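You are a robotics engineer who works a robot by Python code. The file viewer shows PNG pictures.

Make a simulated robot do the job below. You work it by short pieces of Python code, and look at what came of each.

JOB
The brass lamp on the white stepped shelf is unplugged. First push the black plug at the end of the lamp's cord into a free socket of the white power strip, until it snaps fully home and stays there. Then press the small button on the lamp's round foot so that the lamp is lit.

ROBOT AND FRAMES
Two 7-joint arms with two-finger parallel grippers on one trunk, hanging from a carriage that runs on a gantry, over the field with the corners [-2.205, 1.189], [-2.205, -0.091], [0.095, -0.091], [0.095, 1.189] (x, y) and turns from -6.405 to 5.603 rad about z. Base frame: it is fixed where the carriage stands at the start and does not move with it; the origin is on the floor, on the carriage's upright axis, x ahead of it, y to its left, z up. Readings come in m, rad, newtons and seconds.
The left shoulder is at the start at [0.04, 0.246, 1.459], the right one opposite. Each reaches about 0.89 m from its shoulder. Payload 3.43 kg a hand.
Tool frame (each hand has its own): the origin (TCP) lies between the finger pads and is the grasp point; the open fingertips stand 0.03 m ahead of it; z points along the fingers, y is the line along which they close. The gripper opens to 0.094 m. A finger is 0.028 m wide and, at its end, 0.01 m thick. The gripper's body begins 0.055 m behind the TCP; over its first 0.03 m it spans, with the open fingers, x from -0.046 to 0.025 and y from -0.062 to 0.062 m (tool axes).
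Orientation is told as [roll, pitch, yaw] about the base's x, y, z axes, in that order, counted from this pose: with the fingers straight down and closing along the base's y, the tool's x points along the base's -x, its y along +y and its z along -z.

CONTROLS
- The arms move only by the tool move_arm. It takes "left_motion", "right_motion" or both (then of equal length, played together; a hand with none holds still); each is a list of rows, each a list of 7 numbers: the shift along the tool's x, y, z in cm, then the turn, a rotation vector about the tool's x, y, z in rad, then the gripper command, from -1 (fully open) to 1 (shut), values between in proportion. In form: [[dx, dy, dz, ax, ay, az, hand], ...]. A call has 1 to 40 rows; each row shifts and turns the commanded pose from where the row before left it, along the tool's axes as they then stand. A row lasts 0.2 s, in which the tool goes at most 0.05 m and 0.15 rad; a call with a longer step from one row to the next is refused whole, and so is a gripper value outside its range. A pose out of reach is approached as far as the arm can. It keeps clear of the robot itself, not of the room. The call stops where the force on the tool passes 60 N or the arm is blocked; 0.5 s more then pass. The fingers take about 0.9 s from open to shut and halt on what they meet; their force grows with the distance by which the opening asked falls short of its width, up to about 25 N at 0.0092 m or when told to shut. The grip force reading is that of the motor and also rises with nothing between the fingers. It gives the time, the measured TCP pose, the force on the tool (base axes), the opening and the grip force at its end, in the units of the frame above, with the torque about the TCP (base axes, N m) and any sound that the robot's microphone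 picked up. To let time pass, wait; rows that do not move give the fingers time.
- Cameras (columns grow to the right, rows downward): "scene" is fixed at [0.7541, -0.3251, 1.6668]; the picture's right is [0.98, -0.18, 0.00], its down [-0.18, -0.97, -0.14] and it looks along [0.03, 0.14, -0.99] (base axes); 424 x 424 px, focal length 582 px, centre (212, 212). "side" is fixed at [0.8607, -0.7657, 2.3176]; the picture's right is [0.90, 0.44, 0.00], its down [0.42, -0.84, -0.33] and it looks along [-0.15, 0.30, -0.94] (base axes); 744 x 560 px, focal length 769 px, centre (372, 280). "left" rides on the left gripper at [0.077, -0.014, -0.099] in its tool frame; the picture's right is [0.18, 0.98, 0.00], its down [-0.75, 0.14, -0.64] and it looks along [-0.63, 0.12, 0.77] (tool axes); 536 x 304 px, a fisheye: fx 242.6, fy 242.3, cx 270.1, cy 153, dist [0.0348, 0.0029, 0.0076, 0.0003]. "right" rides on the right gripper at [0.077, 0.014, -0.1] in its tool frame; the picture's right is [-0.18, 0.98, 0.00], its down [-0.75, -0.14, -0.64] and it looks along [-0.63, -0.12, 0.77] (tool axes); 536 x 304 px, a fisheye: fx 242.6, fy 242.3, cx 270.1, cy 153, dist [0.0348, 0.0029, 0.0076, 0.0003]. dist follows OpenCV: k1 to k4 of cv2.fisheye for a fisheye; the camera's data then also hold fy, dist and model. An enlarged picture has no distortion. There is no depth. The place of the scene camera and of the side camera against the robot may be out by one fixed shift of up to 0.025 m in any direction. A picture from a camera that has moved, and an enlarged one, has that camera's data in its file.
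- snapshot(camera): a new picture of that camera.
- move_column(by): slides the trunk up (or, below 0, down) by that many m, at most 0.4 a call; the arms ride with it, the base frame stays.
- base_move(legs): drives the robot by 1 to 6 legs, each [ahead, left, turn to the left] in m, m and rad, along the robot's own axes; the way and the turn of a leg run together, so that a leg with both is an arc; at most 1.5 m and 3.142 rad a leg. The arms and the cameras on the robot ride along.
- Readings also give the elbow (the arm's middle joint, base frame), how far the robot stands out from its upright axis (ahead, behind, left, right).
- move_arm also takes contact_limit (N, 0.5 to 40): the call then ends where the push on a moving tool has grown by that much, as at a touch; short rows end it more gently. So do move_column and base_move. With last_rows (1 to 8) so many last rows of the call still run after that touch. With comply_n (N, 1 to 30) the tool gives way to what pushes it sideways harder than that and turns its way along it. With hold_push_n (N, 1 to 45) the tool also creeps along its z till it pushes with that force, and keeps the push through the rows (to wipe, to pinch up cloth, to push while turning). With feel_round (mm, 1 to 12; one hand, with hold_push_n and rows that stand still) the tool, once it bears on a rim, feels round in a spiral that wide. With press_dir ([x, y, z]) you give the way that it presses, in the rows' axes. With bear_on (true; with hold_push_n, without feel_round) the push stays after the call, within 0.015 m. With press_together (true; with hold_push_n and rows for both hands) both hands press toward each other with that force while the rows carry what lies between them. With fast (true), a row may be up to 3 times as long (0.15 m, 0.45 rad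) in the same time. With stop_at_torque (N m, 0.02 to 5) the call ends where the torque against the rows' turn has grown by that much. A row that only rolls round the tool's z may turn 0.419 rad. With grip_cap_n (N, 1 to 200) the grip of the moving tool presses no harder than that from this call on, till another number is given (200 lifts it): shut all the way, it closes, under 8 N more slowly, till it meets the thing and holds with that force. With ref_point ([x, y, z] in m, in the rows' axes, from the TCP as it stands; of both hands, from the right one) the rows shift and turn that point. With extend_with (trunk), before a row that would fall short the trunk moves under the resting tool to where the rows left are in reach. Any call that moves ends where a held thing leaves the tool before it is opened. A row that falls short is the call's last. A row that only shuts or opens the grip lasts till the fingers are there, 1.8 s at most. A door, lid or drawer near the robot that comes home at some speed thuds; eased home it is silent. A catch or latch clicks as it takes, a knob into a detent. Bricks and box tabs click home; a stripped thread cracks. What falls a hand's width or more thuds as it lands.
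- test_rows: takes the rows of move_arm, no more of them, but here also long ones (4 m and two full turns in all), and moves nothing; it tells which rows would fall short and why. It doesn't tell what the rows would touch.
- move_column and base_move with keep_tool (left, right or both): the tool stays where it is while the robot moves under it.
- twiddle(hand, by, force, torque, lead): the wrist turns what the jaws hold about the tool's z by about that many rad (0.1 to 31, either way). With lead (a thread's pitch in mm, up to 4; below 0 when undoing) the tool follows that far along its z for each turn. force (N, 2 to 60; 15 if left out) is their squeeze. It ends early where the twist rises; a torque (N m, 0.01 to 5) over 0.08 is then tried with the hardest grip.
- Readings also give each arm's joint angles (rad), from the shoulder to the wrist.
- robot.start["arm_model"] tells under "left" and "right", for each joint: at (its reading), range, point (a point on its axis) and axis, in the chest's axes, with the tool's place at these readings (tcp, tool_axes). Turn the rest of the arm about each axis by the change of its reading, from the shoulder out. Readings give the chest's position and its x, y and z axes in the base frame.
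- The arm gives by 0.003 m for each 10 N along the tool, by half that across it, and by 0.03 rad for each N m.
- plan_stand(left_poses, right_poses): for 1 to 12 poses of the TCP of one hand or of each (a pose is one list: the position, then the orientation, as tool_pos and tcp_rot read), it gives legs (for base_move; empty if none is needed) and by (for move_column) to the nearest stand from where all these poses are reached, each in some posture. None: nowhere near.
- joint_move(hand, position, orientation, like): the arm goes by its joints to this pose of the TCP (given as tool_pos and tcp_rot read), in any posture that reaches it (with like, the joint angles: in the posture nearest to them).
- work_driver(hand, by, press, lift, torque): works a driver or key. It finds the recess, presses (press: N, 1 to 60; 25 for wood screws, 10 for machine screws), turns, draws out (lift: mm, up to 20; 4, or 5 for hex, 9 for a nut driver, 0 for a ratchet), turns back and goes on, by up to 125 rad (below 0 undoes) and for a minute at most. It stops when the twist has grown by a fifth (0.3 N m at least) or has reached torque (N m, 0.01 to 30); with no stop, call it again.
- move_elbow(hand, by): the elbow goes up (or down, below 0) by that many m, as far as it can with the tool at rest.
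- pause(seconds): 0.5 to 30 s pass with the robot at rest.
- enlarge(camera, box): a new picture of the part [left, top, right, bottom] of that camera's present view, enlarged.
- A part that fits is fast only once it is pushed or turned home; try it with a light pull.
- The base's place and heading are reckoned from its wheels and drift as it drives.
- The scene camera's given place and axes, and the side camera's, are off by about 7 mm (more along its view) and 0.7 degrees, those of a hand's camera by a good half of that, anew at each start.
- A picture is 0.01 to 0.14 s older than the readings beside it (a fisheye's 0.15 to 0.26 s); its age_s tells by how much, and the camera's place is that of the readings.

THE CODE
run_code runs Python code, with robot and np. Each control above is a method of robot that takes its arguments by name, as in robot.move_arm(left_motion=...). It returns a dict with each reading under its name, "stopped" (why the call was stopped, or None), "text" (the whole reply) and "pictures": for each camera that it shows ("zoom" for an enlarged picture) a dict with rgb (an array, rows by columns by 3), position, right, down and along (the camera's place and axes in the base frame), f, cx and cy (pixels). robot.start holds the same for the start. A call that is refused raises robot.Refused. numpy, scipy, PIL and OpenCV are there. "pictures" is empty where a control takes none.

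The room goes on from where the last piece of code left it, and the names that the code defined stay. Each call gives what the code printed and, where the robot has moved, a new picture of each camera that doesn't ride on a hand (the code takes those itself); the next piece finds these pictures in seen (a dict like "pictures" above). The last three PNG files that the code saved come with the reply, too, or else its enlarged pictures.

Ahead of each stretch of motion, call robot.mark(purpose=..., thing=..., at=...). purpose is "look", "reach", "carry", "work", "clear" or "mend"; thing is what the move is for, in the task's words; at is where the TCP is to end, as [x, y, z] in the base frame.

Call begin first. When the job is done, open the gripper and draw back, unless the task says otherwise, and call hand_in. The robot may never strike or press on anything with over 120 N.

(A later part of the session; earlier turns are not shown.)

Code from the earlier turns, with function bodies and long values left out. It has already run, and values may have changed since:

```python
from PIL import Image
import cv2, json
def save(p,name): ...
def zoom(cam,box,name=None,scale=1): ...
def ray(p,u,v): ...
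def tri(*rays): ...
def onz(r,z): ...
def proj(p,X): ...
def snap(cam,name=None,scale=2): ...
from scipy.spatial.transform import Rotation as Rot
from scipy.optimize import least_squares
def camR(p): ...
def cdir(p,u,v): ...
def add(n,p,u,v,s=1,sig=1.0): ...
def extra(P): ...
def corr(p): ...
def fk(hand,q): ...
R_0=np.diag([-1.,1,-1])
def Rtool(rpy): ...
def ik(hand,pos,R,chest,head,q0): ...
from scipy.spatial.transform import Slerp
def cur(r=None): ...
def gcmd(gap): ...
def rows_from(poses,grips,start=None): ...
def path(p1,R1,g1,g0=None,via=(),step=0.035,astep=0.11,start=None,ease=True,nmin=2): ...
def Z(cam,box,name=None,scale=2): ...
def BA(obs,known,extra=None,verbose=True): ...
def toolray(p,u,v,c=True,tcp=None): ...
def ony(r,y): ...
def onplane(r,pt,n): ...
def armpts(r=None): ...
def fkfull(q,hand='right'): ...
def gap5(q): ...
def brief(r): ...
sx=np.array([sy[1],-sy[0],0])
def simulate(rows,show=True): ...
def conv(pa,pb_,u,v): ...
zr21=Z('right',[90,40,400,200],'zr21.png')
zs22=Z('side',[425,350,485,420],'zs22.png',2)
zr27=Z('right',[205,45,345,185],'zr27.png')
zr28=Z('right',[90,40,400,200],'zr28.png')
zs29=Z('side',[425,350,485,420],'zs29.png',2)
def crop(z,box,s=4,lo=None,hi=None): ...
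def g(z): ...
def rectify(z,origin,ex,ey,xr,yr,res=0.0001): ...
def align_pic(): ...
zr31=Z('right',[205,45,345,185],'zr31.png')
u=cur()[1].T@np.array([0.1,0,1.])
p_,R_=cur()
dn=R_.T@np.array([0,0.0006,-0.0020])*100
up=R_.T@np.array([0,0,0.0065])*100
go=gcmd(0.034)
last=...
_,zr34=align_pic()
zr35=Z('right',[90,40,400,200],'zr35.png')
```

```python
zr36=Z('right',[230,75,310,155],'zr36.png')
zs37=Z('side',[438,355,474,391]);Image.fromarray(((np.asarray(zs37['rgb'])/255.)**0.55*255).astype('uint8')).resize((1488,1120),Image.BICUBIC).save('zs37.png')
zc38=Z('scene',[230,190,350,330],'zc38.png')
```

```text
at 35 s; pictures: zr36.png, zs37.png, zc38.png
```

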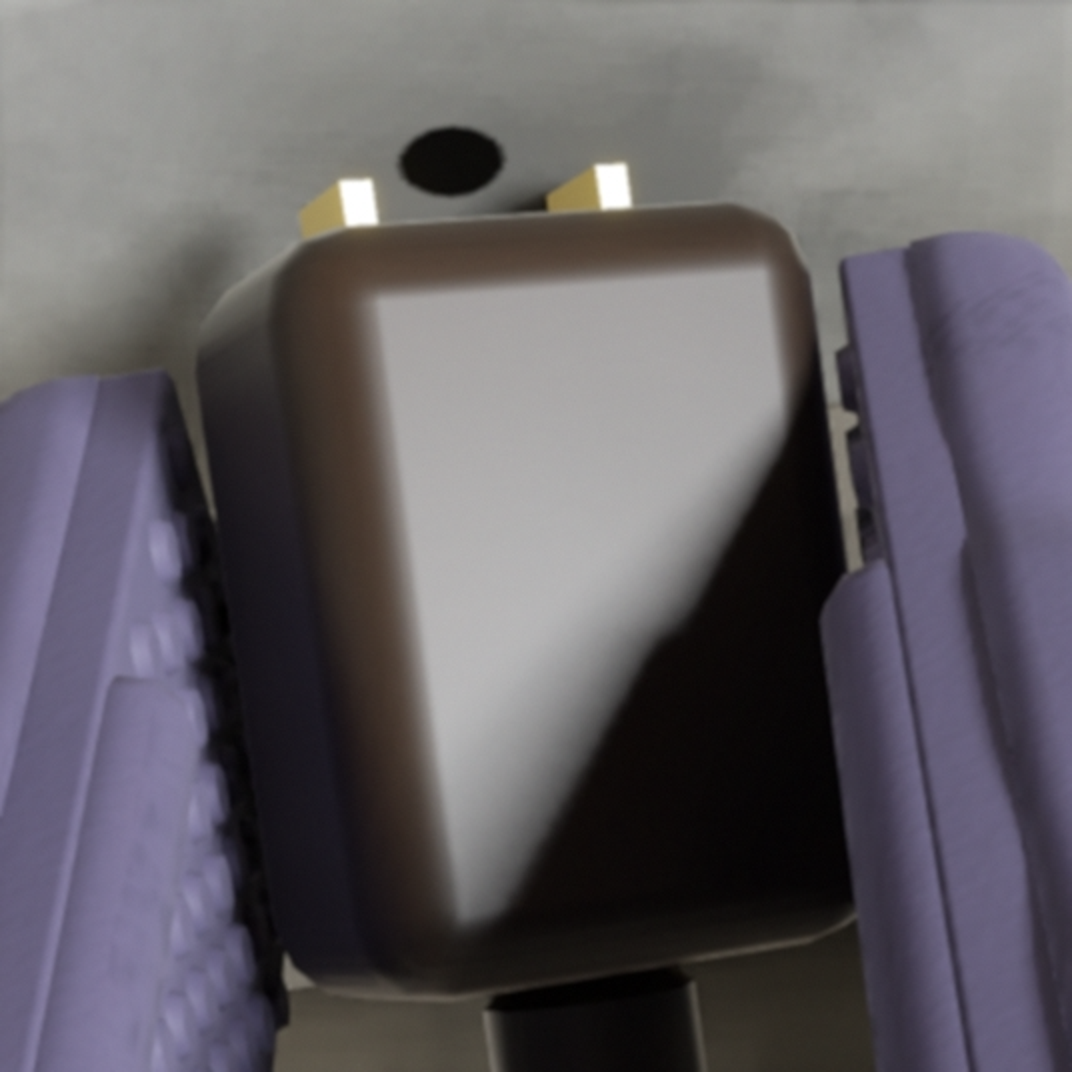

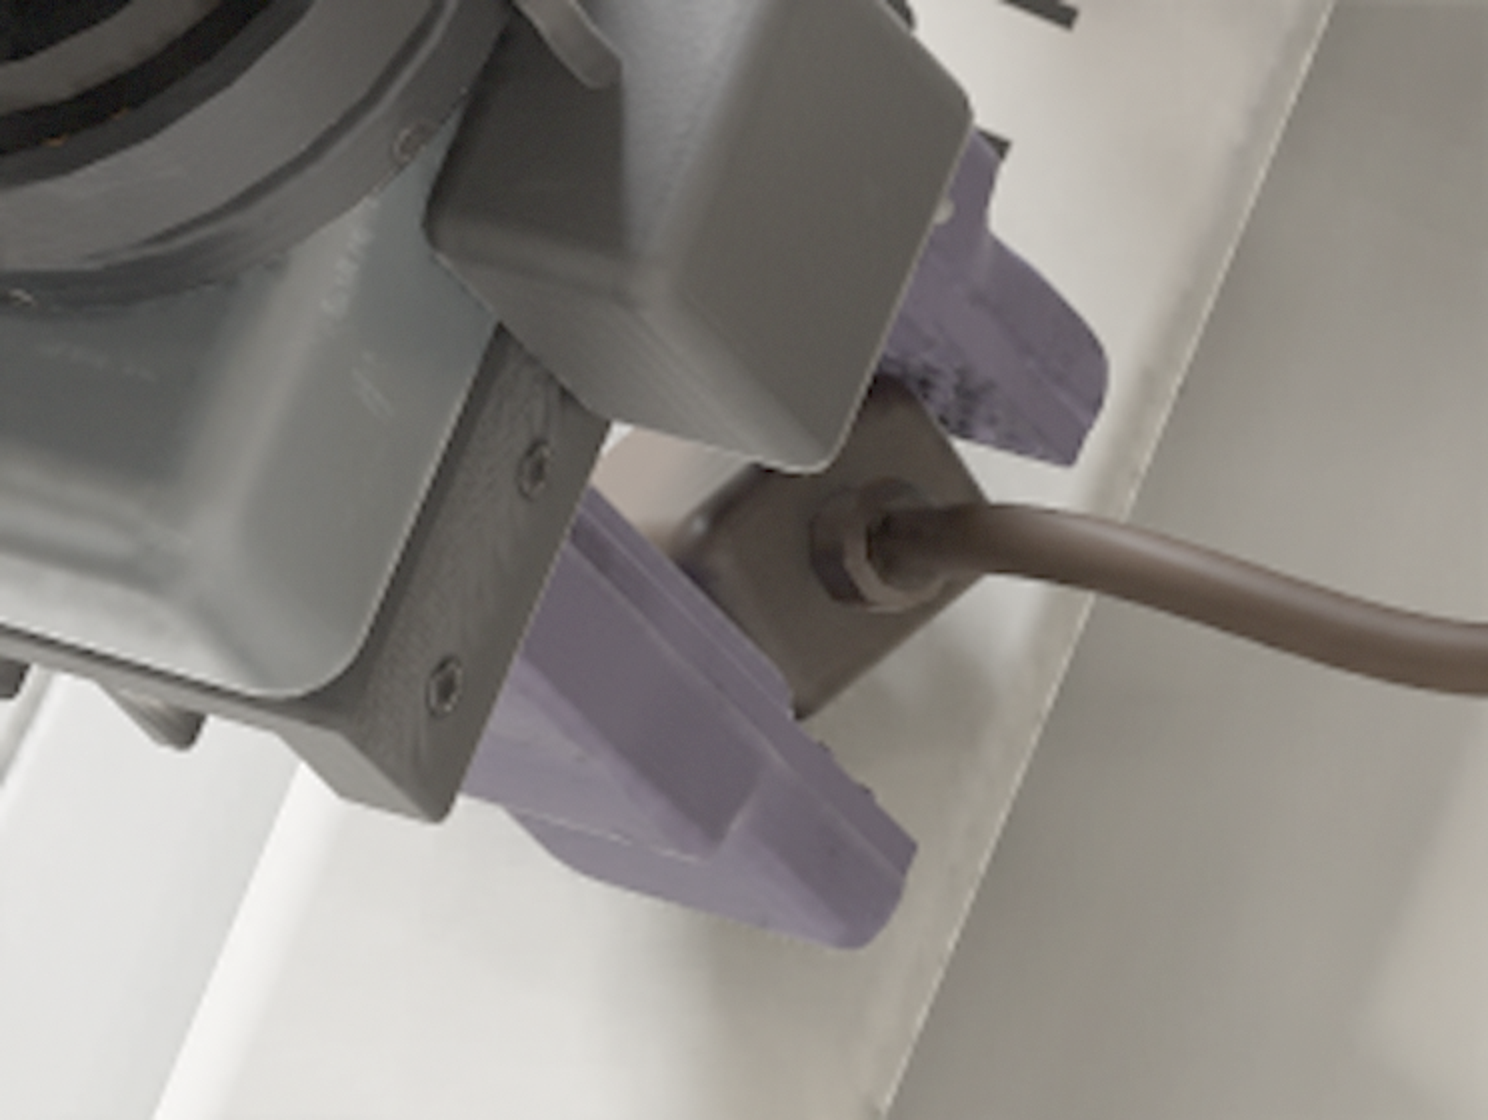

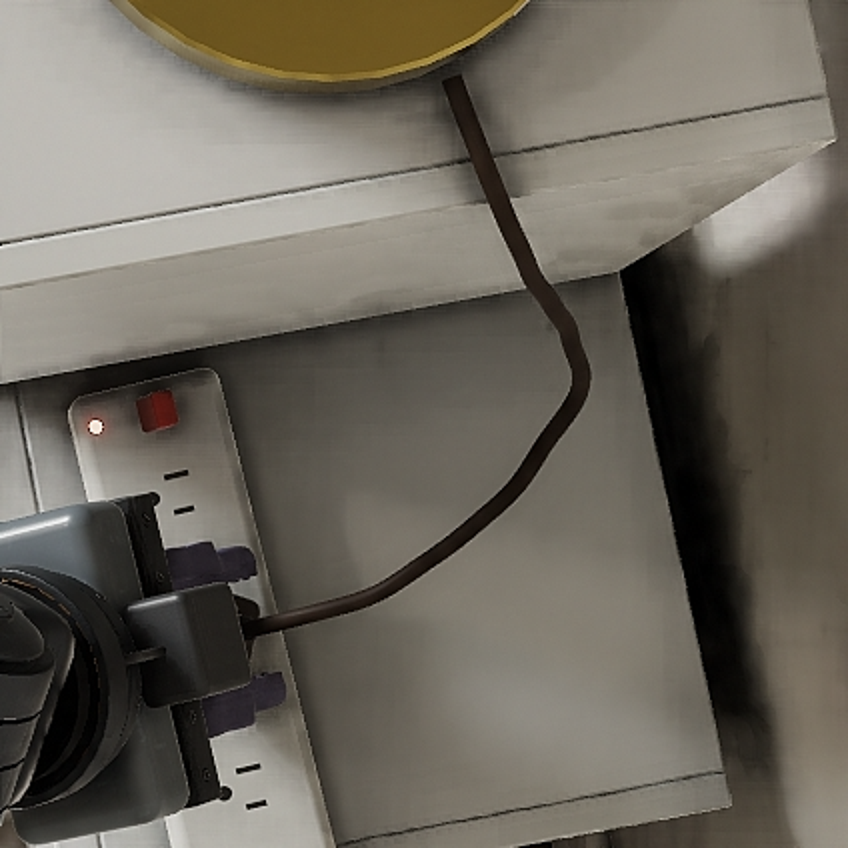

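```python
def raybox(o,d,lo,hi):
    c=(lo+hi)/2;t=(c-o)@d
    ts=t+np.linspace(-0.03,0.03,601);X=o+ts[:,None]*d
    q=np.abs(X-c)-(hi-lo)/2;sd=np.linalg.norm(np.maximum(q,0),axis=1)+np.minimum(q.max(1),0)
    return sd.min()
def tr(z,u,v): return toolray(z,u/2,v/2)
# side picture: tie it to the hand by the fingertip corners it shows
def side_off(z,pts):
    A=np.zeros((3,3));b=np.zeros(3);e=[]
    for (u,v),X in pts:
        o,d=tr(z,u,v);w=np.array(X)-o;e.append(w-(w@d)*d)
    return np.mean(e,0),e
h=last['right_finger_gap']/2+0.001
off,e=side_off(zs37,[((1074,466),(-0.0139,h,0.0296)),((918,848),(-0.0139,-h,0.0296))]);print(off,e)
offh,e=side_off(zr36,[((843,259),(0.0138,h,0.0295)),((165,370),(0.0138,-h,0.0295))]);print(offh,e)
def model_res(x,full=False):
    t=x[:3];R=Rot.from_rotvec(x[3:6]).as_matrix()@Rp0;hx,hy,H,r,x0,x1,L,yp,th=x[6:15]
    res=[]
    def loc(z,u,v):
        o,d=tr(z,u,v);o=o+(off if z is zs37 else offh);return R.T@(o-t),R.T@d
    for (u,v),X,s in [((377,297),(-hx,-(hy-r),r),3),((769,264),(-hx,hy-r,r),3),((458,920),(-hx,-(hy-r),H-r),3),
        ((339,180),(x0,-yp-th/2,-L),1),((373,178),(x0,-yp+th/2,-L),1),((595,165),(x0,yp-th/2,-L),1),((626,163),(x0,yp+th/2,-L),1),((299,214),(x1,-yp-th/2,-L),1),((547,200),(x1,yp-th/2,-L),1.5)]:
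        o,d=loc(zr36,u,v);res+=list(np.cross(np.array(X)-o,d)/(0.0001*s))
    lo=np.array([-hx+r,-hy+r,r]);hi=np.array([hx-r,hy-r,H-r])
    for uv in [(197,370),(215,520),(400,225),(700,205),(812,300),(845,560),(500,993),(800,940),(250,275),(360,993)]: res.append((raybox(*loc(zr36,*uv),lo,hi)-r)/0.00015)
    for uv in [(832,694),(940,612),(925,408),(975,483),(720,495)]: res.append((raybox(*loc(zs37,*uv),lo,hi)-r)/0.0002) if uv!=(720,495) else None
    for uv in [(486,1030),(699,1000)]: res.append((raybox(*loc(zr36,*uv),np.array([0,0,H]),np.array([0,0,H+0.01]))-0.0047)/0.0002)
    o,d=loc(zs37,892,553);res+=list(np.cross(np.array([0,0,H+0.007])-o,d)/0.0007)
    res+=list((x[6:15]-[.009,.013,.034,.0036,.001,.007,.004,.00635,.0015])/[.0002,.0001,.0007,.0005,.002,.002,.002,.0003,.0003])
    res.append((R[:,2][1])/0.01)
    return np.array(res)
p_,R_=cur()
Rp0=R_.T@(Rot.from_euler('y',0.38)*Rot.from_euler('z',-0.5)).as_matrix()
s=least_squares(model_res,np.r_[0.012,0,0.037,0,0,0,.009,.013,.034,.0036,.001,.007,.004,.00635,.0015],x_scale=[.001]*3+[.03]*3+[.001]*9,diff_step=None)
print(s.x,s.fun.round(1));print('sd',np.sqrt(np.diag(np.linalg.inv(s.jac.T@s.jac))))
tp=s.x[:3];Rp=Rot.from_rotvec(s.x[3:6]).as_matrix()@Rp0;dims=s.x[6:15]
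print('plug in tool',tp,'\n',Rp)
W=R_@Rp;print('world rpy',np.degrees(Rot.from_matrix(W).as_euler('xyz')),'axis',W[:,2],'bottom',p_+R_@tp)
for X in [(dims[4],-dims[7],-dims[6]),(dims[5],-dims[7],-dims[6]),(dims[4],dims[7],-dims[6]),(dims[5],dims[7],-dims[6]),(.009,.013,0),(.009,-.013,0)]: print(np.array(X),p_+R_@(tp+Rp@X))
print('fingertip corners in plug frame')
for x_ in (.014,-.014):
    for y_ in (h,-h): print(Rp.T@(np.array([x_,y_,.03])-tp))
Rn=Rot.from_euler('z',0.0415).as_matrix()@Rp.T;print('hand rpy',Rot.from_matrix(Rn@R_0.T).as_euler('xyz'))
```

```text
[ 0.0011  0.0004 -0.0007] [array([ 0.0013,  0.0002, -0.0008]), array([ 0.001 ,  0.0005, -0.0007])]
[0.     0.0004 0.0001] [array([0.0003, 0.0004, 0.0001]), array([-0.0002,  0.0003, -0.    ])]
[ 0.0177  0.0002  0.029  -0.0359  0.0461 -0.0234  0.009   0.013   0.0338
  0.0035 -0.0009  0.0053  0.0031  0.0063  0.0016] [ 0.2 -0.3  0.7 -0.1  0.3  0.5  0.1 -0.4 -0.3 -0.2  0.2 -0.5 -0.1  0.2
  0.2 -0.2  0.4 -0.3 -0.2  0.5  0.1  0.4 -0.8  0.4  0.5 -0.8  0.6 -0.6
  0.6 -0.3 -0.  -0.1 -0.4  1.3  0.   0.3 -1.6 -1.   0.9 -0.   0.5  2.3
  1.3 -0.5 -0.3 -0.3 -0.1 -0.  -0.3 -0.1 -1.  -0.9 -0.5 -0.   0.2 -1.8]
sd [0.0002 0.0001 0.0003 0.0102 0.0105 0.0073 0.0001 0.0001 0.0001 0.0001
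 0.0003 0.0004 0.0001 0.0001 0.0001]
plug in tool [0.0177 0.0002 0.029 ] 
 [[-0.5019 -0.2905 -0.8147]
 [-0.4791  0.8776 -0.0178]
 [ 0.7202  0.3814 -0.5796]]
world rpy [-11.3352  21.8179 -28.4425] axis [ 0.414  -0.0007  0.9103] bottom [ 0.8491 -0.3327  0.4714]
[-0.0009 -0.0063 -0.0031] [ 0.8445 -0.3379  0.4701]
[ 0.0053 -0.0063 -0.0031] [ 0.8496 -0.3407  0.4678]
[-0.0009  0.0063 -0.0031] [ 0.8496 -0.3266  0.4678]
[ 0.0053  0.0063 -0.0031] [ 0.8547 -0.3293  0.4655]
[0.009 0.013 0.   ] [ 0.8617 -0.325   0.4657]
[ 0.009 -0.013  0.   ] [ 0.8512 -0.3483  0.4704]
fingertip corners in plug frame
[-0.0052  0.0155  0.0021]
[ 0.0104 -0.0131  0.0027]
[0.0089 0.0237 0.025 ]
[ 0.0245 -0.0049  0.0255]
hand rpy [-0.0307 -0.9522  0.5662]
at 35 s; pictures: none, as the robot has not moved
```

```python
def fit_square(zh,zside,sil_h,sil_s,tips_h,tips_s,gap,Rinit,t0):
    h=gap/2+0.001
    offs,_=side_off(zside,[(tips_s[0],(-0.0139,h,0.0296)),(tips_s[1],(-0.0139,-h,0.0296))])
    offh_,_=side_off(zh,[(tips_h[0],(0.0138,h,0.0295)),(tips_h[1],(0.0138,-h,0.0295))])
    hx,hy,H,r=0.009,0.013,0.0338,0.0035;lo=np.array([-hx+r,-hy+r,r]);hi=np.array([hx-r,hy-r,H-r])
    def f(x):
        t=x[:3];R=Rot.from_rotvec([0,x[3],0]).as_matrix()@Rinit;res=[]
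        for z,of,S in((zh,offh_,sil_h),(zside,offs,sil_s)):
            for uv in S:
                o,d=tr(z,*uv);res.append((raybox(R.T@(o+of-t),R.T@d,lo,hi)-r)/0.00015)
        res+=[x[1]/0.0003,x[3]/0.03];return res
    s=least_squares(f,np.r_[t0,0],x_scale=[.001]*3+[.03]);print(s.x,np.round(s.fun,1),offs,offh_)
    return s.x[:3],Rot.from_rotvec([0,s.x[3],0]).as_matrix()@Rinit,offh_
Ri=Rtool([0,-0.525,0]).T
t1,R1_,oh=fit_square(zr27,zs29,[(400,421),(470,410),(560,398),(328,480),(430,844),(610,822)],[(818,335),(790,400),(692,325)],[(632,411),(326,463)],[(896,332),(829,495)],0.0251,Ri,[0.011,0,0.034])
print('fingertip corner in plug frame',R1_.T@(np.array([.014,.013,.03])-t1),'visual',R1_.T@(np.array([.0138,.013,.0295])-t1))
# the strip in the tool frame, from hand + side pictures tied to the fingertips
def strip_in_tool(zh,zside,gh,gs,tips_h,tips_s,gap):
    h=gap/2+0.001
    offs,_=side_off(zside,[(tips_s[0],(-0.0139,h,0.0296)),(tips_s[1],(-0.0139,-h,0.0296))])
    offh_,_=side_off(zh,[(tips_h[0],(0.0138,h,0.0295)),(tips_h[1],(0.0138,-h,0.0295))])
    X=[]
    for a_,b_ in zip(gh,gs):
        o1,d1=tr(zh,*a_);o2,d2=tr(zside,*b_);x,e=tri((o1+offh_,d1),(o2+offs,d2));X.append(x);print(np.round(e,4))
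    return X
for zh,zs,gh,gs,ts in((zr21,zs22,[(872.5,458.5),(421,535.5)],[(818,76),(576,670)],[(895,335),(829,497)]),(zr28,zs29,[(866,448),(425.5,524.5)],[(828.5,86),(586,680.5)],[(896,332),(829,495)])):
    X=strip_in_tool(zh,zs,gh,gs,[(701,493),(583,513)],ts,0.0251)
    print('ground hole in plug frame',R1_.T@((X[0]+X[1])/2-t1))
```

```text
[ 0.0106 -0.0002  0.0324 -0.0016] [ 3.   2.2  0.1  0.3  1.2  3.6  1.1 -1.  -1.4 -0.5 -0.1] [-0.0002 -0.0003  0.0002] [-0.0012 -0.0009 -0.0007]
fingertip corner in plug frame [-0.0042  0.0132  0.0003] visual [-0.0042  0.0132  0.0009]
[0.0002 0.0002]
[0.0005 0.0005]
ground hole in plug frame [-0.0057  0.      0.0007]
[0.0002 0.0002]
[0.0004 0.0004]
ground hole in plug frame [-0.0035 -0.0002 -0.0037]
at 35 s; pictures: none, as the robot has not moved
```

```python
pb=tp.copy()
# seat relative to the hand, now
X=strip_in_tool(zr35,_,[(862,429),(415.5,508.5)],[(830.5,88.5),(587.5,683)],[(716,492),(567,517)],[conv(zs37,_,1074,466),conv(zs37,_,918,848)],0.0306)
p_,R_=cur();seat=p_+R_@((X[0]+X[1])/2)+0.0063*sx;print('seat',seat)
Wn=Rot.from_euler('z',0.0415).as_matrix()
n=8;sl=Slerp([0,1],Rot.from_matrix([R_,Rn]));b0=p_+R_@tp;b1=seat+[0,0,0.008]
poses=[]
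for i in range(1,n+1):
    u=i/n;w=np.clip((i-0.7)/(n-0.7),0,1);w=0.6*w+0.4*(3*w*w-2*w**3)
    Ri_=sl(w).as_matrix();bb=b0+(b1-b0)*w+[0,0,0.006*np.sin(np.pi*u**0.6)]
    poses.append((bb-Ri_@tp,Ri_))
rows=rows_from(poses,[1]*n);out=simulate(rows);print(out[-1][3]);print(robot.test_rows(right_motion=rows)['text'])
pe,Re=poses[-1]
for c in [(.025,-.062,-.055),(-.025,-.062,-.055),(.025,.062,-.055),(-.025,.062,-.055),(-.046,0,-.055),(.03,-.062,-.13)]: print(c,pe+Re@c)
```

```text
[0.0004 0.0004]
[0.0001 0.0001]
seat [ 0.8563 -0.3335  0.4656]
tcp [ 0.85  -0.333  0.51 ] plug [ 0.849 -0.333  0.476] cam [ 0.72  -0.326  0.561] gap 0.021 j5 [ 0.689 -0.297  0.656] el [ 0.42 -0.21  0.61] q [ 1.56  0.24 -1.35] 0.0
tcp [ 0.849 -0.334  0.512] plug [ 0.85  -0.333  0.478] cam [ 0.716 -0.334  0.556] gap 0.027 j5 [ 0.681 -0.305  0.654] el [ 0.42 -0.19  0.61] q [ 1.59  0.15 -1.33] 0.0
tcp [ 0.848 -0.334  0.512] plug [ 0.851 -0.333  0.478] cam [ 0.713 -0.345  0.549] gap 0.034 j5 [ 0.673 -0.315  0.648] el [ 0.43 -0.17  0.62] q [ 1.6   0.02 -1.32] 0.0
tcp [ 0.847 -0.335  0.511] plug [ 0.852 -0.333  0.478] cam [ 0.712 -0.357  0.539] gap 0.044 j5 [ 0.665 -0.326  0.639] el [ 0.44 -0.15  0.63] q [ 1.6  -0.13 -1.31] 0.0
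tcp [ 0.846 -0.337  0.51 ] plug [ 0.853 -0.333  0.477] cam [ 0.711 -0.37   0.528] gap 0.055 j5 [ 0.659 -0.338  0.629] el [ 0.46 -0.14  0.65] q [ 1.58 -0.28 -1.33] 0.0
tcp [ 0.845 -0.338  0.508] plug [ 0.855 -0.333  0.476] cam [ 0.713 -0.381  0.517] gap 0.065 j5 [ 0.655 -0.35   0.618] el [ 0.48 -0.13  0.67] q [ 1.55 -0.41 -1.36] 0.0
tcp [ 0.845 -0.339  0.507] plug [ 0.856 -0.333  0.475] cam [ 0.715 -0.391  0.507] gap 0.074 j5 [ 0.654 -0.359  0.608] el [ 0.5  -0.13  0.68] q [ 1.52 -0.51 -1.41] 0.0
tcp [ 0.845 -0.34   0.505] plug [ 0.856 -0.334  0.474] cam [ 0.718 -0.399  0.499] gap 0.081 j5 [ 0.654 -0.367  0.599] el [ 0.51 -0.14  0.69] q [ 1.48 -0.58 -1.44] 0.0
[[ 0.2289 -0.1965  0.9096]
 [ 0.2752 -0.253   0.9096]
 [ 0.3416 -0.2104  0.8456]
 [ 0.5088 -0.1392  0.69  ]
 [ 0.654  -0.3668  0.5994]
 [ 0.7109 -0.4181  0.615 ]
 [ 0.7496 -0.3955  0.5831]]
every row is in reach
(0.025, -0.062, -0.055) [ 0.8256 -0.4236  0.5175]
(-0.025, -0.062, -0.055) [ 0.8501 -0.4081  0.5582]
(0.025, 0.062, -0.055) [ 0.7618 -0.3174  0.5153]
(-0.025, 0.062, -0.055) [ 0.7862 -0.3018  0.556 ]
(-0.046, 0, -0.055) [ 0.8284 -0.3484  0.5742]
(0.03, -0.062, -0.13) [ 0.7704 -0.456   0.5569]
at 35 s; pictures: scene, side
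```

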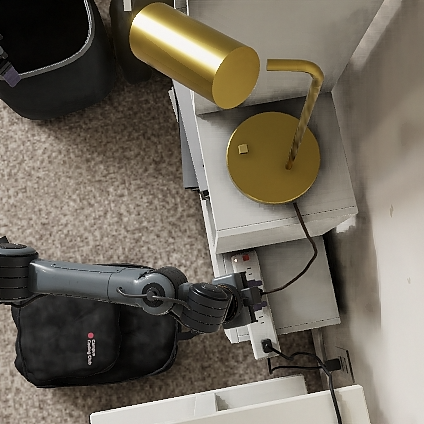

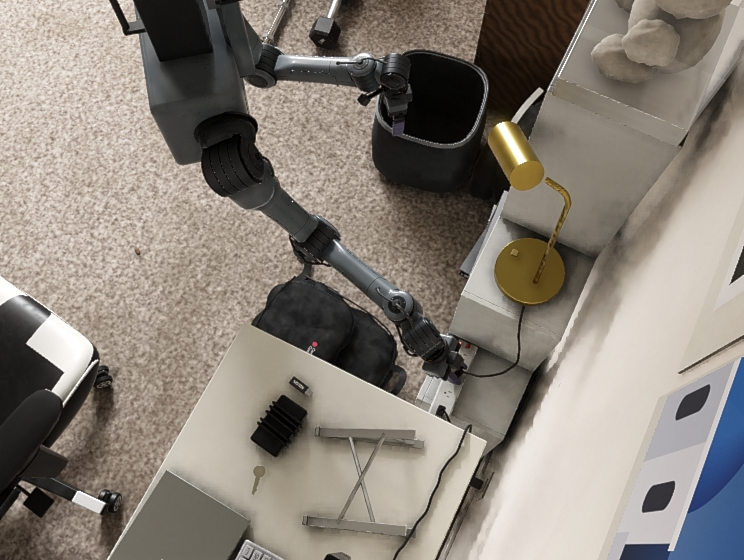

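```python
robot.mark(purpose='mend',thing='black plug (stand it upright over the socket)',at=[float(x) for x in pe])
last=robot.move_arm(right_motion=rows+[[0,0,0,0,0,0,1]]);brief(last);print(pe)
zr40=Z('right',[215,60,325,170],'zr40.png')
zr41=Z('right',[100,0,400,220],'zr41.png')
zs42=Z('side',[425,350,485,420],'zs42.png')
zc43=Z('scene',[228,262,292,362])
```

```text
stopped None
t: 36.7
right_tool_pos: [0.8442, -0.3402, 0.5032]
right_tcp_rot: [-0.03, -0.955, 0.567]
right_contact_force: [-0.8, -1.0, -1.1]
right_wrist_torque: [0.01, 0.03, -0.03]
right_finger_gap: 0.0306
right_grasp_force: 24.8
right_joint angles: [0.883, 0.098, 1.906, 1.471, -0.592, -1.442, -1.239]
right_elbow: [0.5074, -0.1435, 0.6902]
robot x, y, heading: [0.0872, -0.0844, 0.687]
chest position: [0.0879, -0.0877, 0.9096]
[ 0.8446 -0.3401  0.5049]
at 37 s; pictures: scene, side, zr40.png, zr41.png, zs42.png
```

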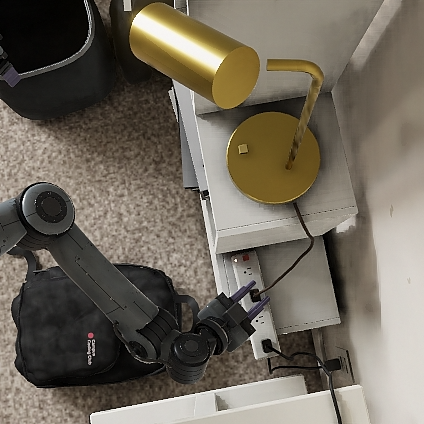

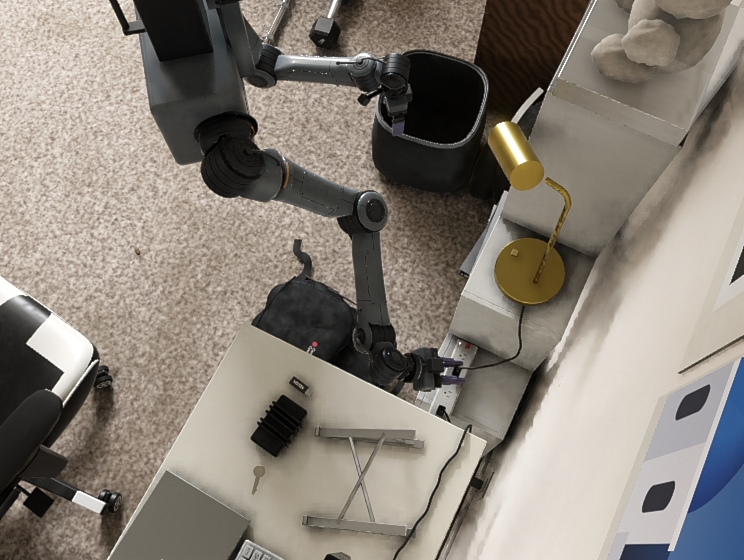

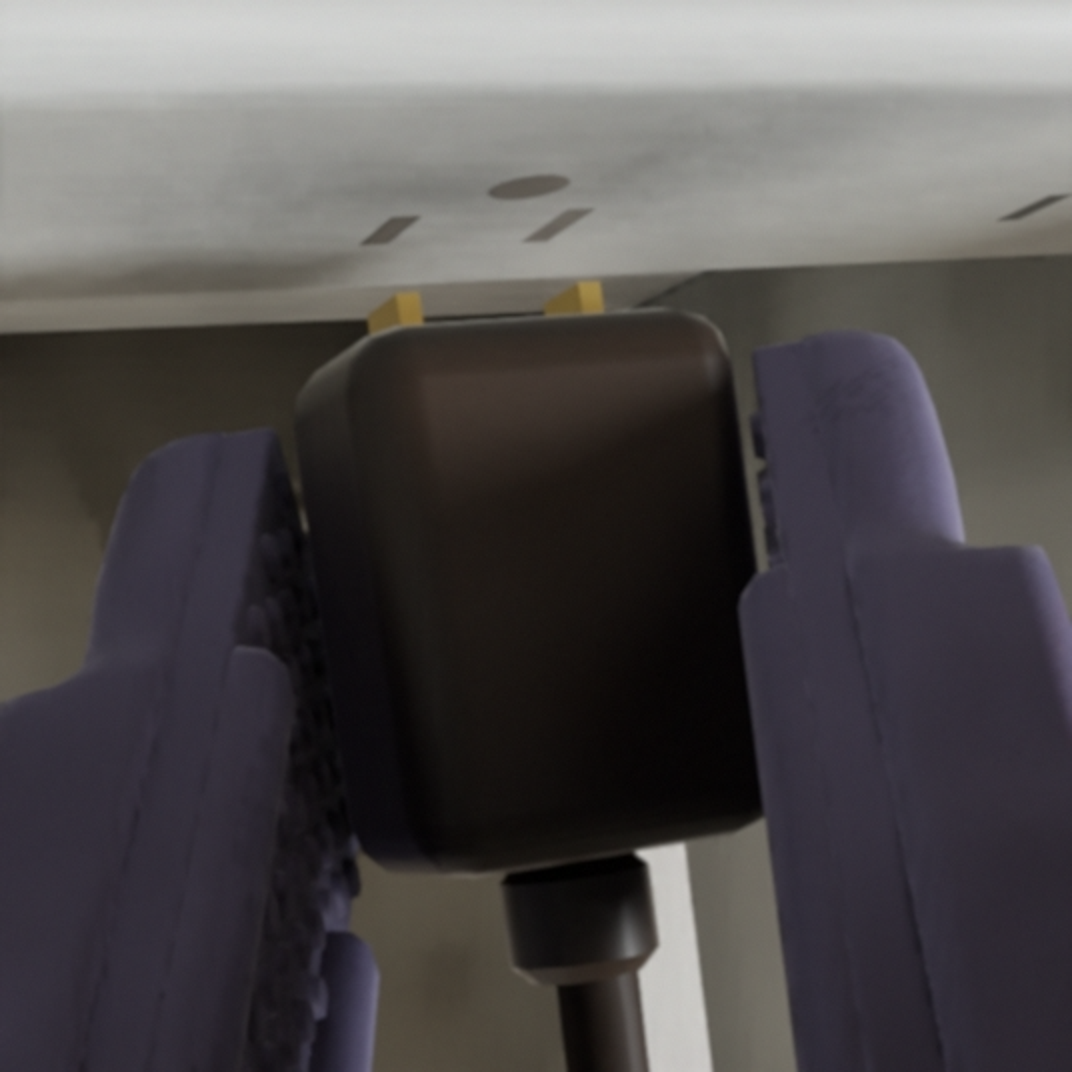

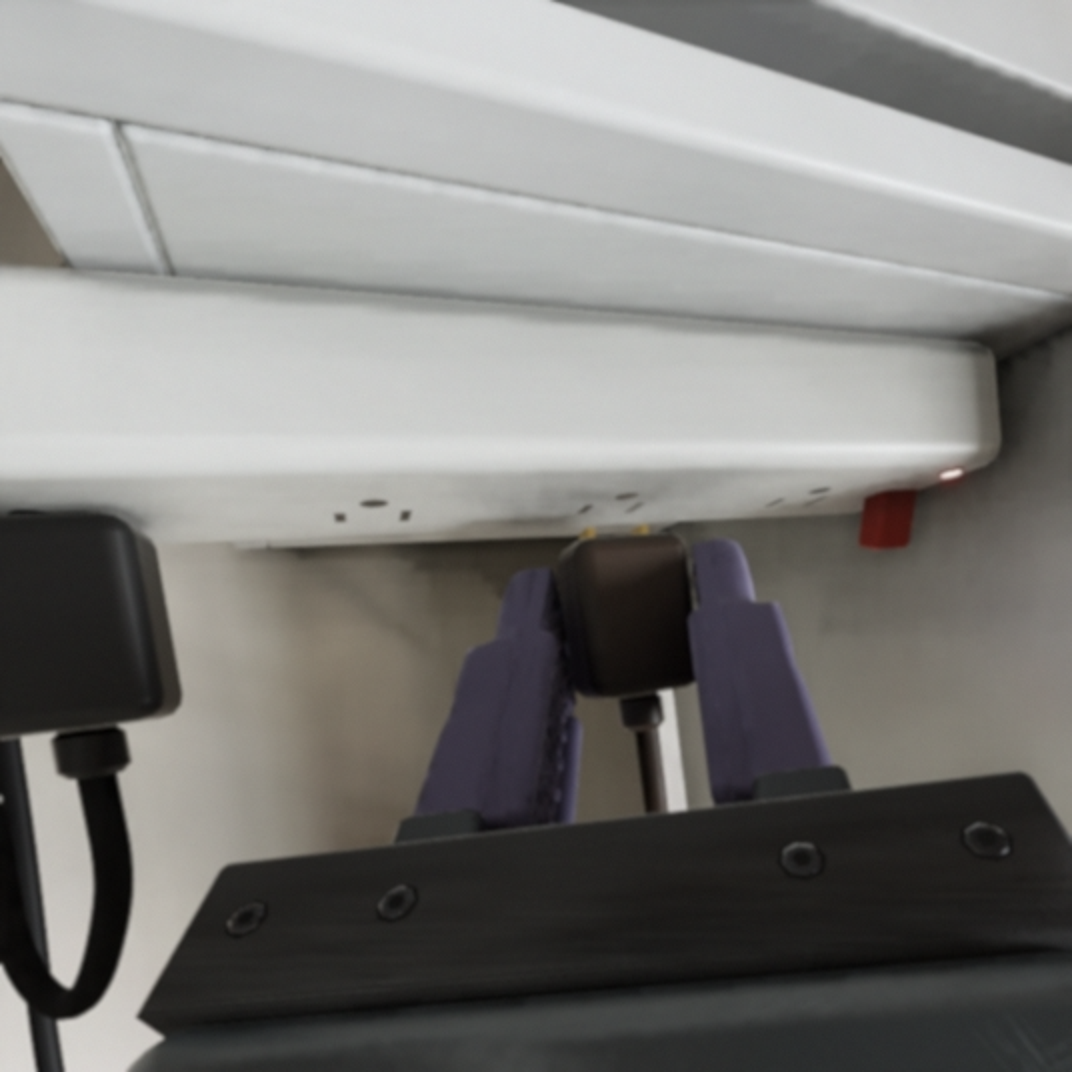

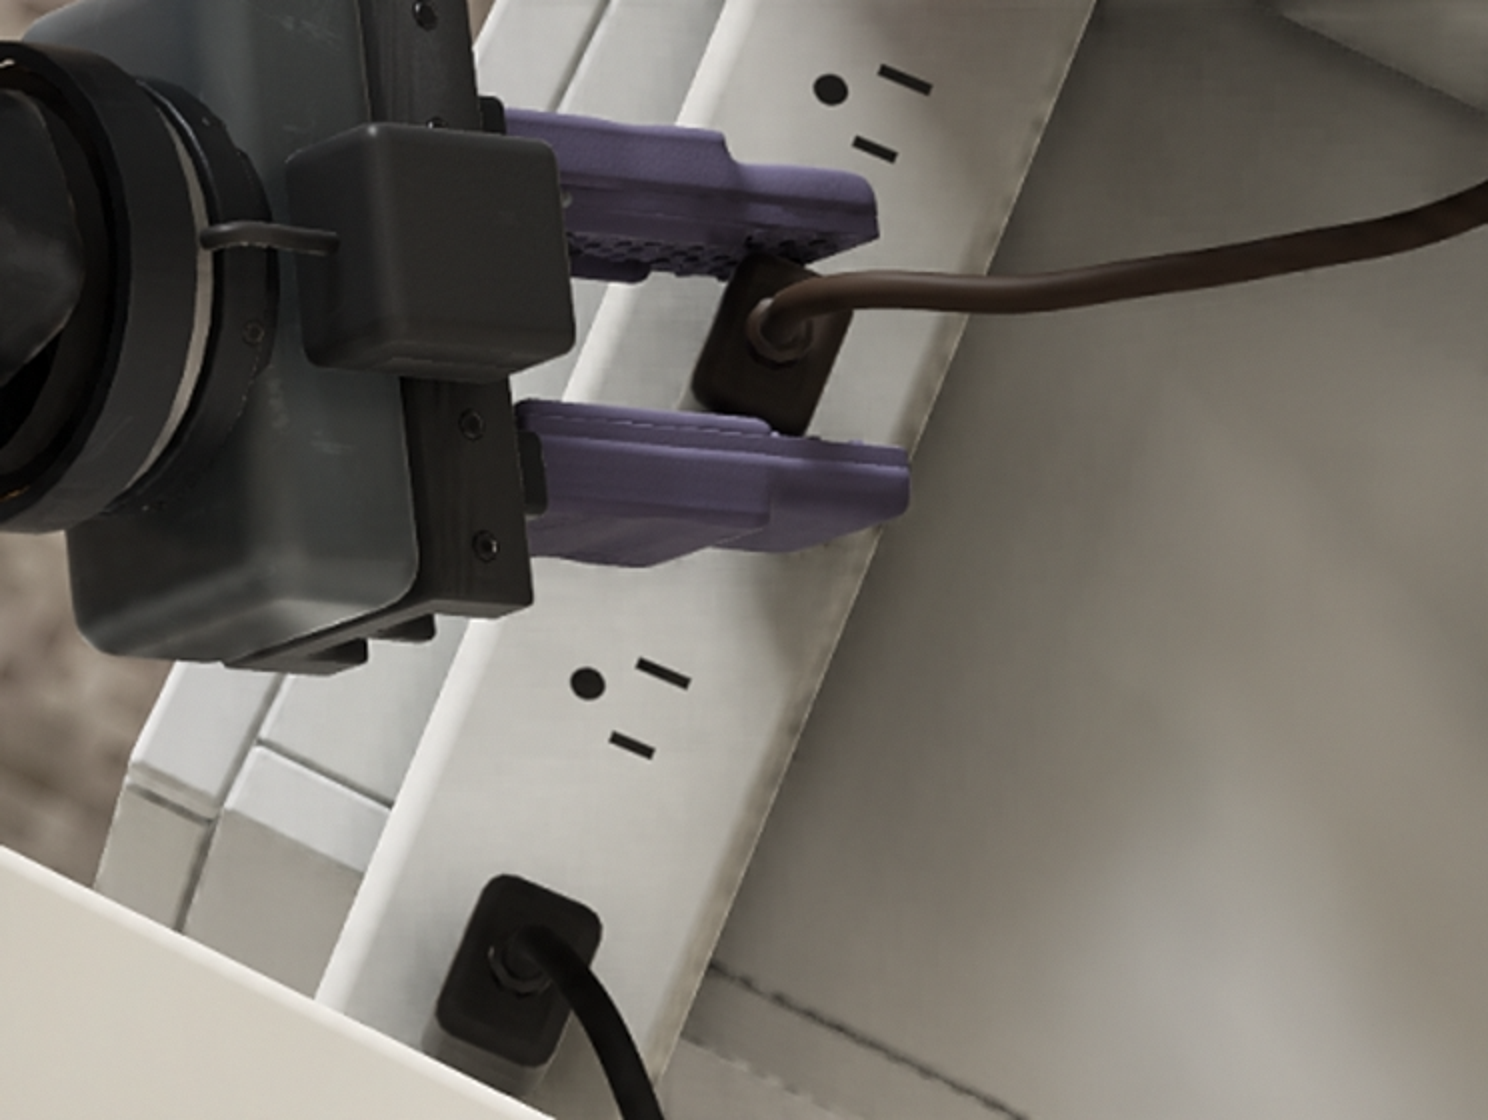

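```python
def align_pic(zc=0.4965):
    z=Z('side',[425,350,485,420]);im0=g(z)
    def cen(u,v,r=14):
        for _ in range(2):
            u0,v0=int(u),int(v);w=np.clip(90-im0[v0-r:v0+r,u0-r:u0+r],0,None);yy,xx=np.mgrid[v0-r:v0+r,u0-r:u0+r]
            u,v=(w*xx).sum()/w.sum()+.5,(w*yy).sum()/w.sum()+.5
        return u,v
    A3=onz(ray(corr(z),*cen(293,340)),0.4635);A1=onz(ray(corr(z),*cen(415,45)),0.4635);ey=(A1-A3)/np.linalg.norm(A1-A3);ex=np.array([ey[1],-ey[0],0]);o=A3+0.0504*ey+0.006*ex;print('seat',o,np.arctan2(ex[1],ex[0]))
    ims=[]
    for oo in (o+[0,0,0.032+cur()[0][2]-zc],o-0.1008*ey+[0,0,0.032]):
        im=rectify(z,oo,ex,ey,(-0.018,0.018),(-0.025,0.025));im=((im/255.)**0.5*255).astype('uint8').copy()
        im[::6,180]=[255,0,0];im[250,::6]=[255,0,0];im[::6,90]=[0,255,0];im[::6,278]=[0,255,0];im[125,::6]=[0,255,0];im[381,::6]=[0,255,0];ims.append(im)
    Image.fromarray(cv2.resize(np.hstack(ims),None,fx=1.5,fy=1.5)).save('al.png');return z
zs44=align_pic()
p_,R_=cur();c=corr(zr40)
G=onz(ray(c,529/2,186.5/2),0.4655);Hs=onz(ray(c,390.5/2,230/2),0.4655);Ns=onz(ray(c,559/2,225/2),0.4655)
print(G,Hs,Ns,np.linalg.norm(Hs-Ns),'plug bottom',p_+R_@tp)
A1=onz(ray(corr(zr41),819/2,490/2),0.4655);A3=onz(ray(corr(zr41),374/2,503/2),0.4655);print(A1,A3,np.linalg.norm(A1-A3))
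k=0.1008/np.linalg.norm(A1-A3);cp=c['position'];G2=cp+k*(G-cp);print('scaled g2',G2,'seat',G2+0.0063*sx)
im=cv2.resize(np.asarray(zr40['rgb']).astype('uint8'),None,fx=2,fy=2)
for X in (cp+k*(Hs-cp),cp+k*(Ns-cp),G2+0.0063*sx):
    u0=proj(c,X)*2;u1=proj(c,X+[0,0,0.055])*2;cv2.line(im,tuple(int(x) for x in u0),tuple(int(x) for x in u1),(255,0,0),1)
Image.fromarray(im).save('a.png')
print([conv(zr36,zr40,*uv) for uv in[(339,180),(626,163),(486,1030)]])
Image.fromarray(cv2.resize(((np.asarray(zc43['rgb'])/255.)**0.6*255).astype('uint8'),None,fx=2.5,fy=2.5,interpolation=cv2.INTER_CUBIC)).save('b.png')
```

```text
seat [ 0.8575 -0.3332  0.4635] 0.039613307664107165
[ 0.8478 -0.3357  0.4655] [ 0.8572 -0.3413  0.4655] [ 0.8574 -0.3291  0.4655] 0.012207320071717669 plug bottom [ 0.8559 -0.3335  0.472 ]
[ 0.8472 -0.2848  0.4655] [ 0.848  -0.3854  0.4655] 0.10055933625572205
scaled g2 [ 0.8481 -0.3355  0.4654] seat [ 0.8544 -0.3353  0.4654]
[(395.7089046795979, 293.1849305422187), (600.0133666218551, 281.0832725177644), (500.3526534792906, 898.2678317649318)]
at 37 s; pictures: al.png, a.png, b.png
```

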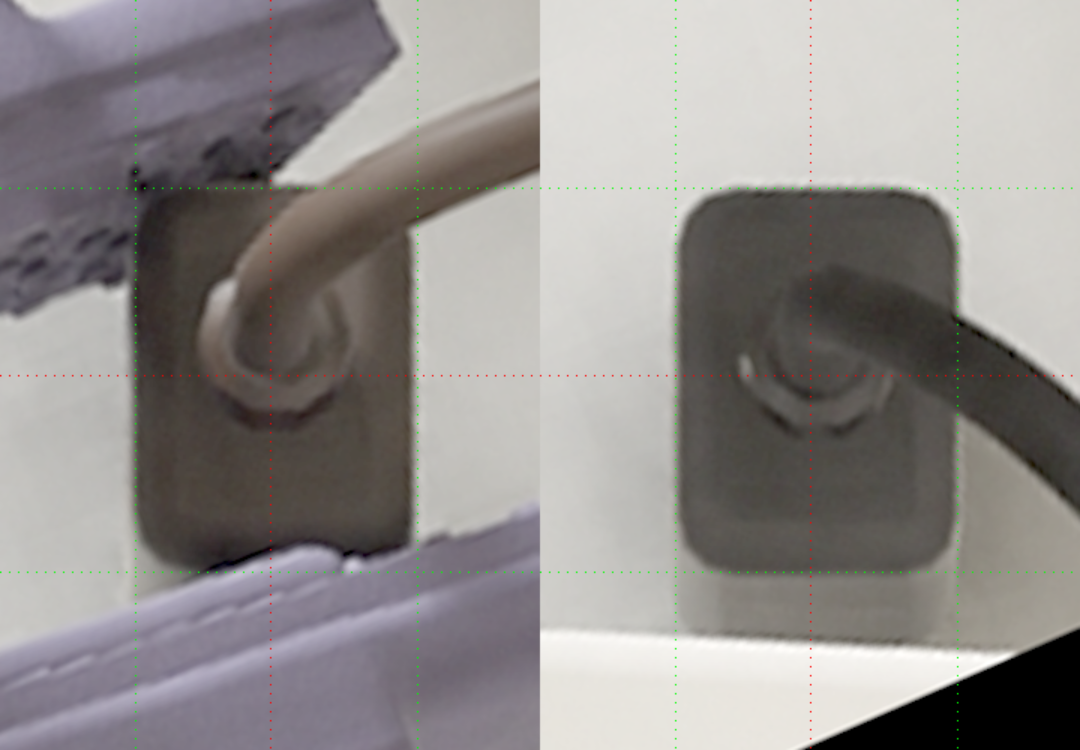

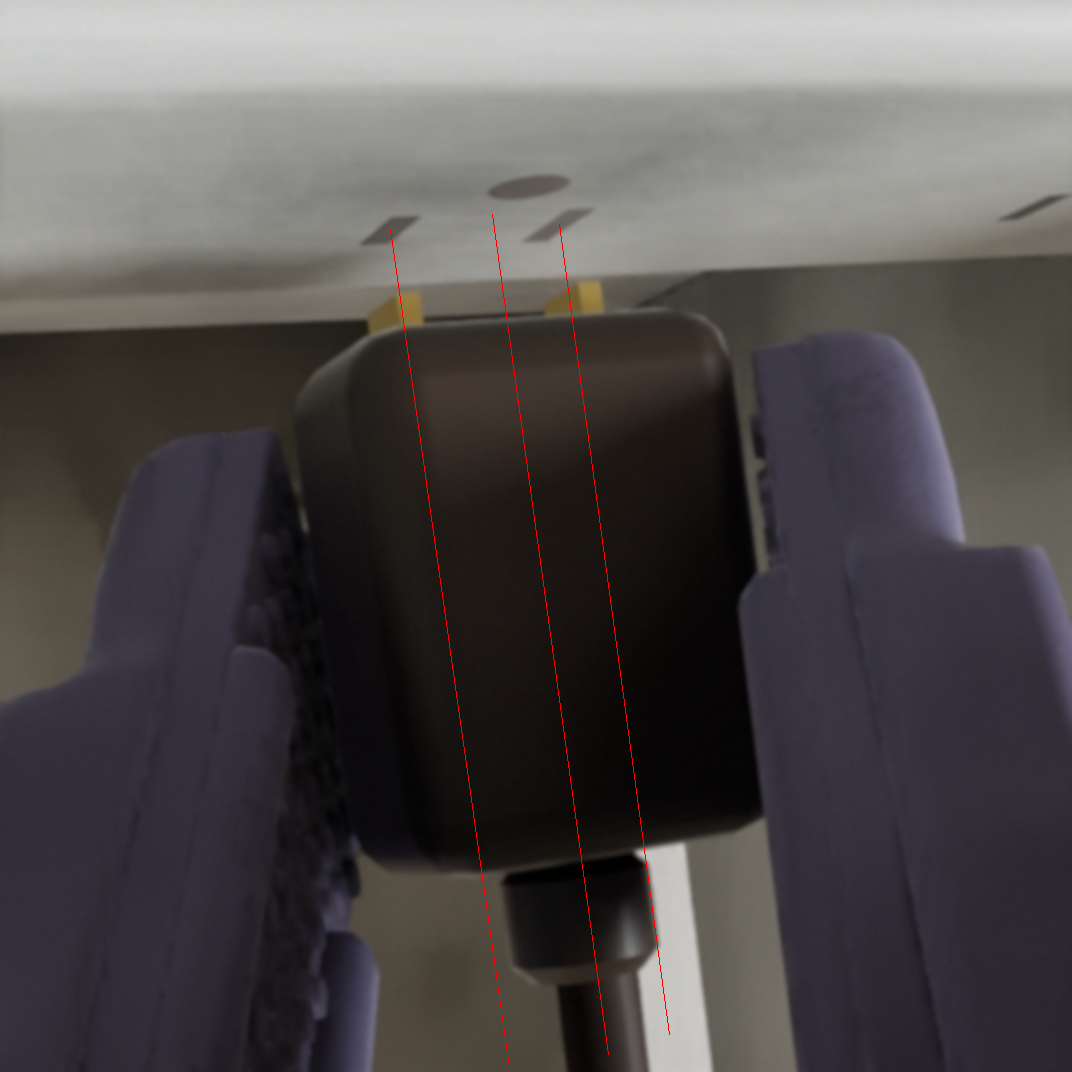

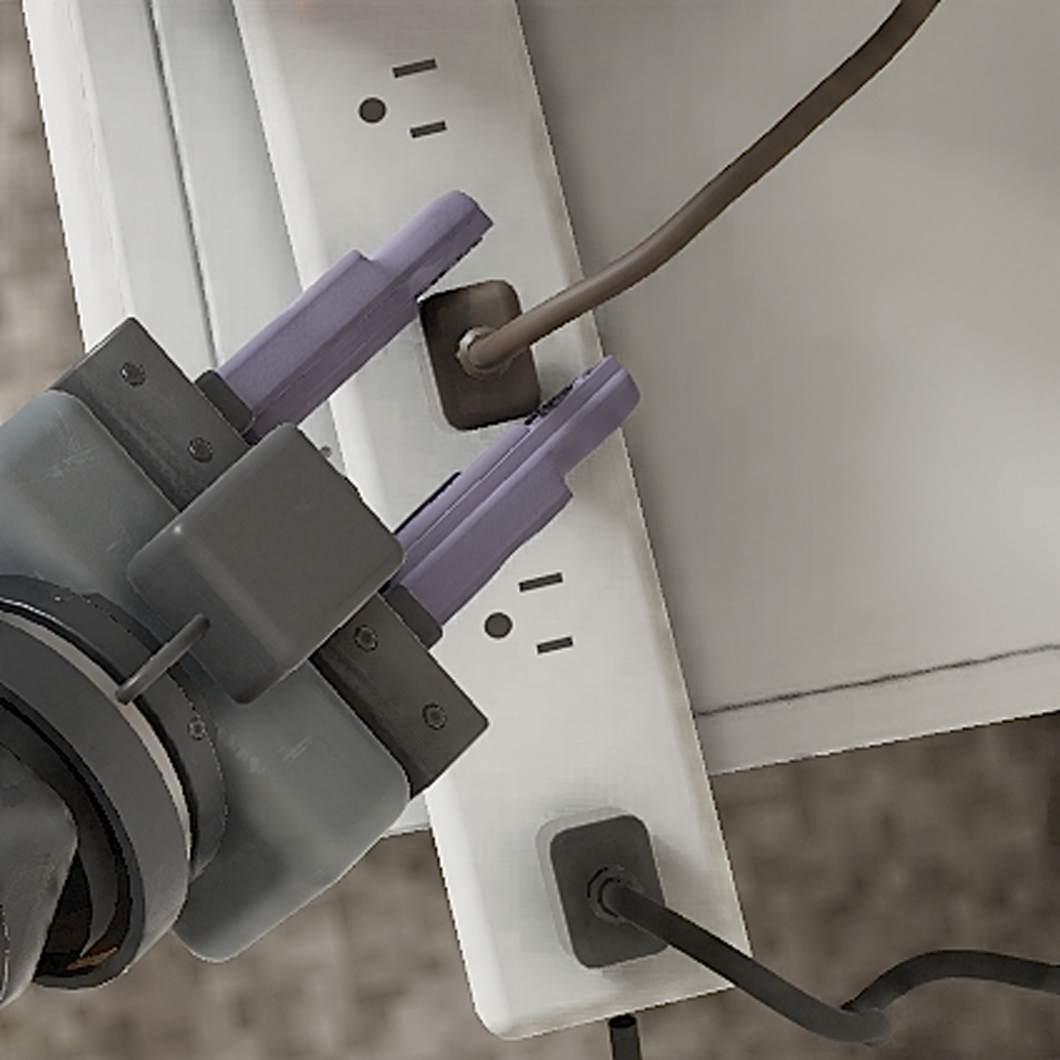

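```python
p_,R_=cur();dn=R_.T@np.array([0,0,-1.])
robot.mark(purpose='work',thing='black plug into a free socket of the white power strip',at=[float(x) for x in p_-[0,0,0.007]])
last=robot.move_arm(right_motion=[[*(dn*0.15),0,0,0,1]]*9,contact_limit=8);brief(last)
zs45=align_pic()
zr46=Z('right',[215,60,325,170],'zr46.png')
zr47=Z('right',[100,0,400,220],'zr47.png')
```

```text
stopped stopped in row 8 (right hand): the force on the tool changed by as much as was asked; the commanded pose now lies on the row's line, as far along as the tool got
t: 38.8
right_tool_pos: [0.8467, -0.3408, 0.4967]
right_tcp_rot: [-0.03, -0.956, 0.566]
right_contact_force: [0.5, 0.0, 0.1]
right_wrist_torque: [0.02, -0.01, -0.02]
right_finger_gap: 0.0306
right_grasp_force: 25.0
right_joint angles: [0.871, 0.103, 1.911, 1.447, -0.593, -1.424, -1.243]
right_elbow: [0.5094, -0.141, 0.6868]
robot x, y, heading: [0.0873, -0.0844, 0.687]
chest position: [0.0884, -0.0879, 0.9095]
stopped in row 8 (right hand): the force on the tool changed by as much as was asked; the commanded pose now lies on the row's line, as far along as the tool got
seat [ 0.8575 -0.3332  0.4635] 0.03958653250337643
at 39 s; pictures: scene, side, al.png, zr46.png, zr47.png
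```

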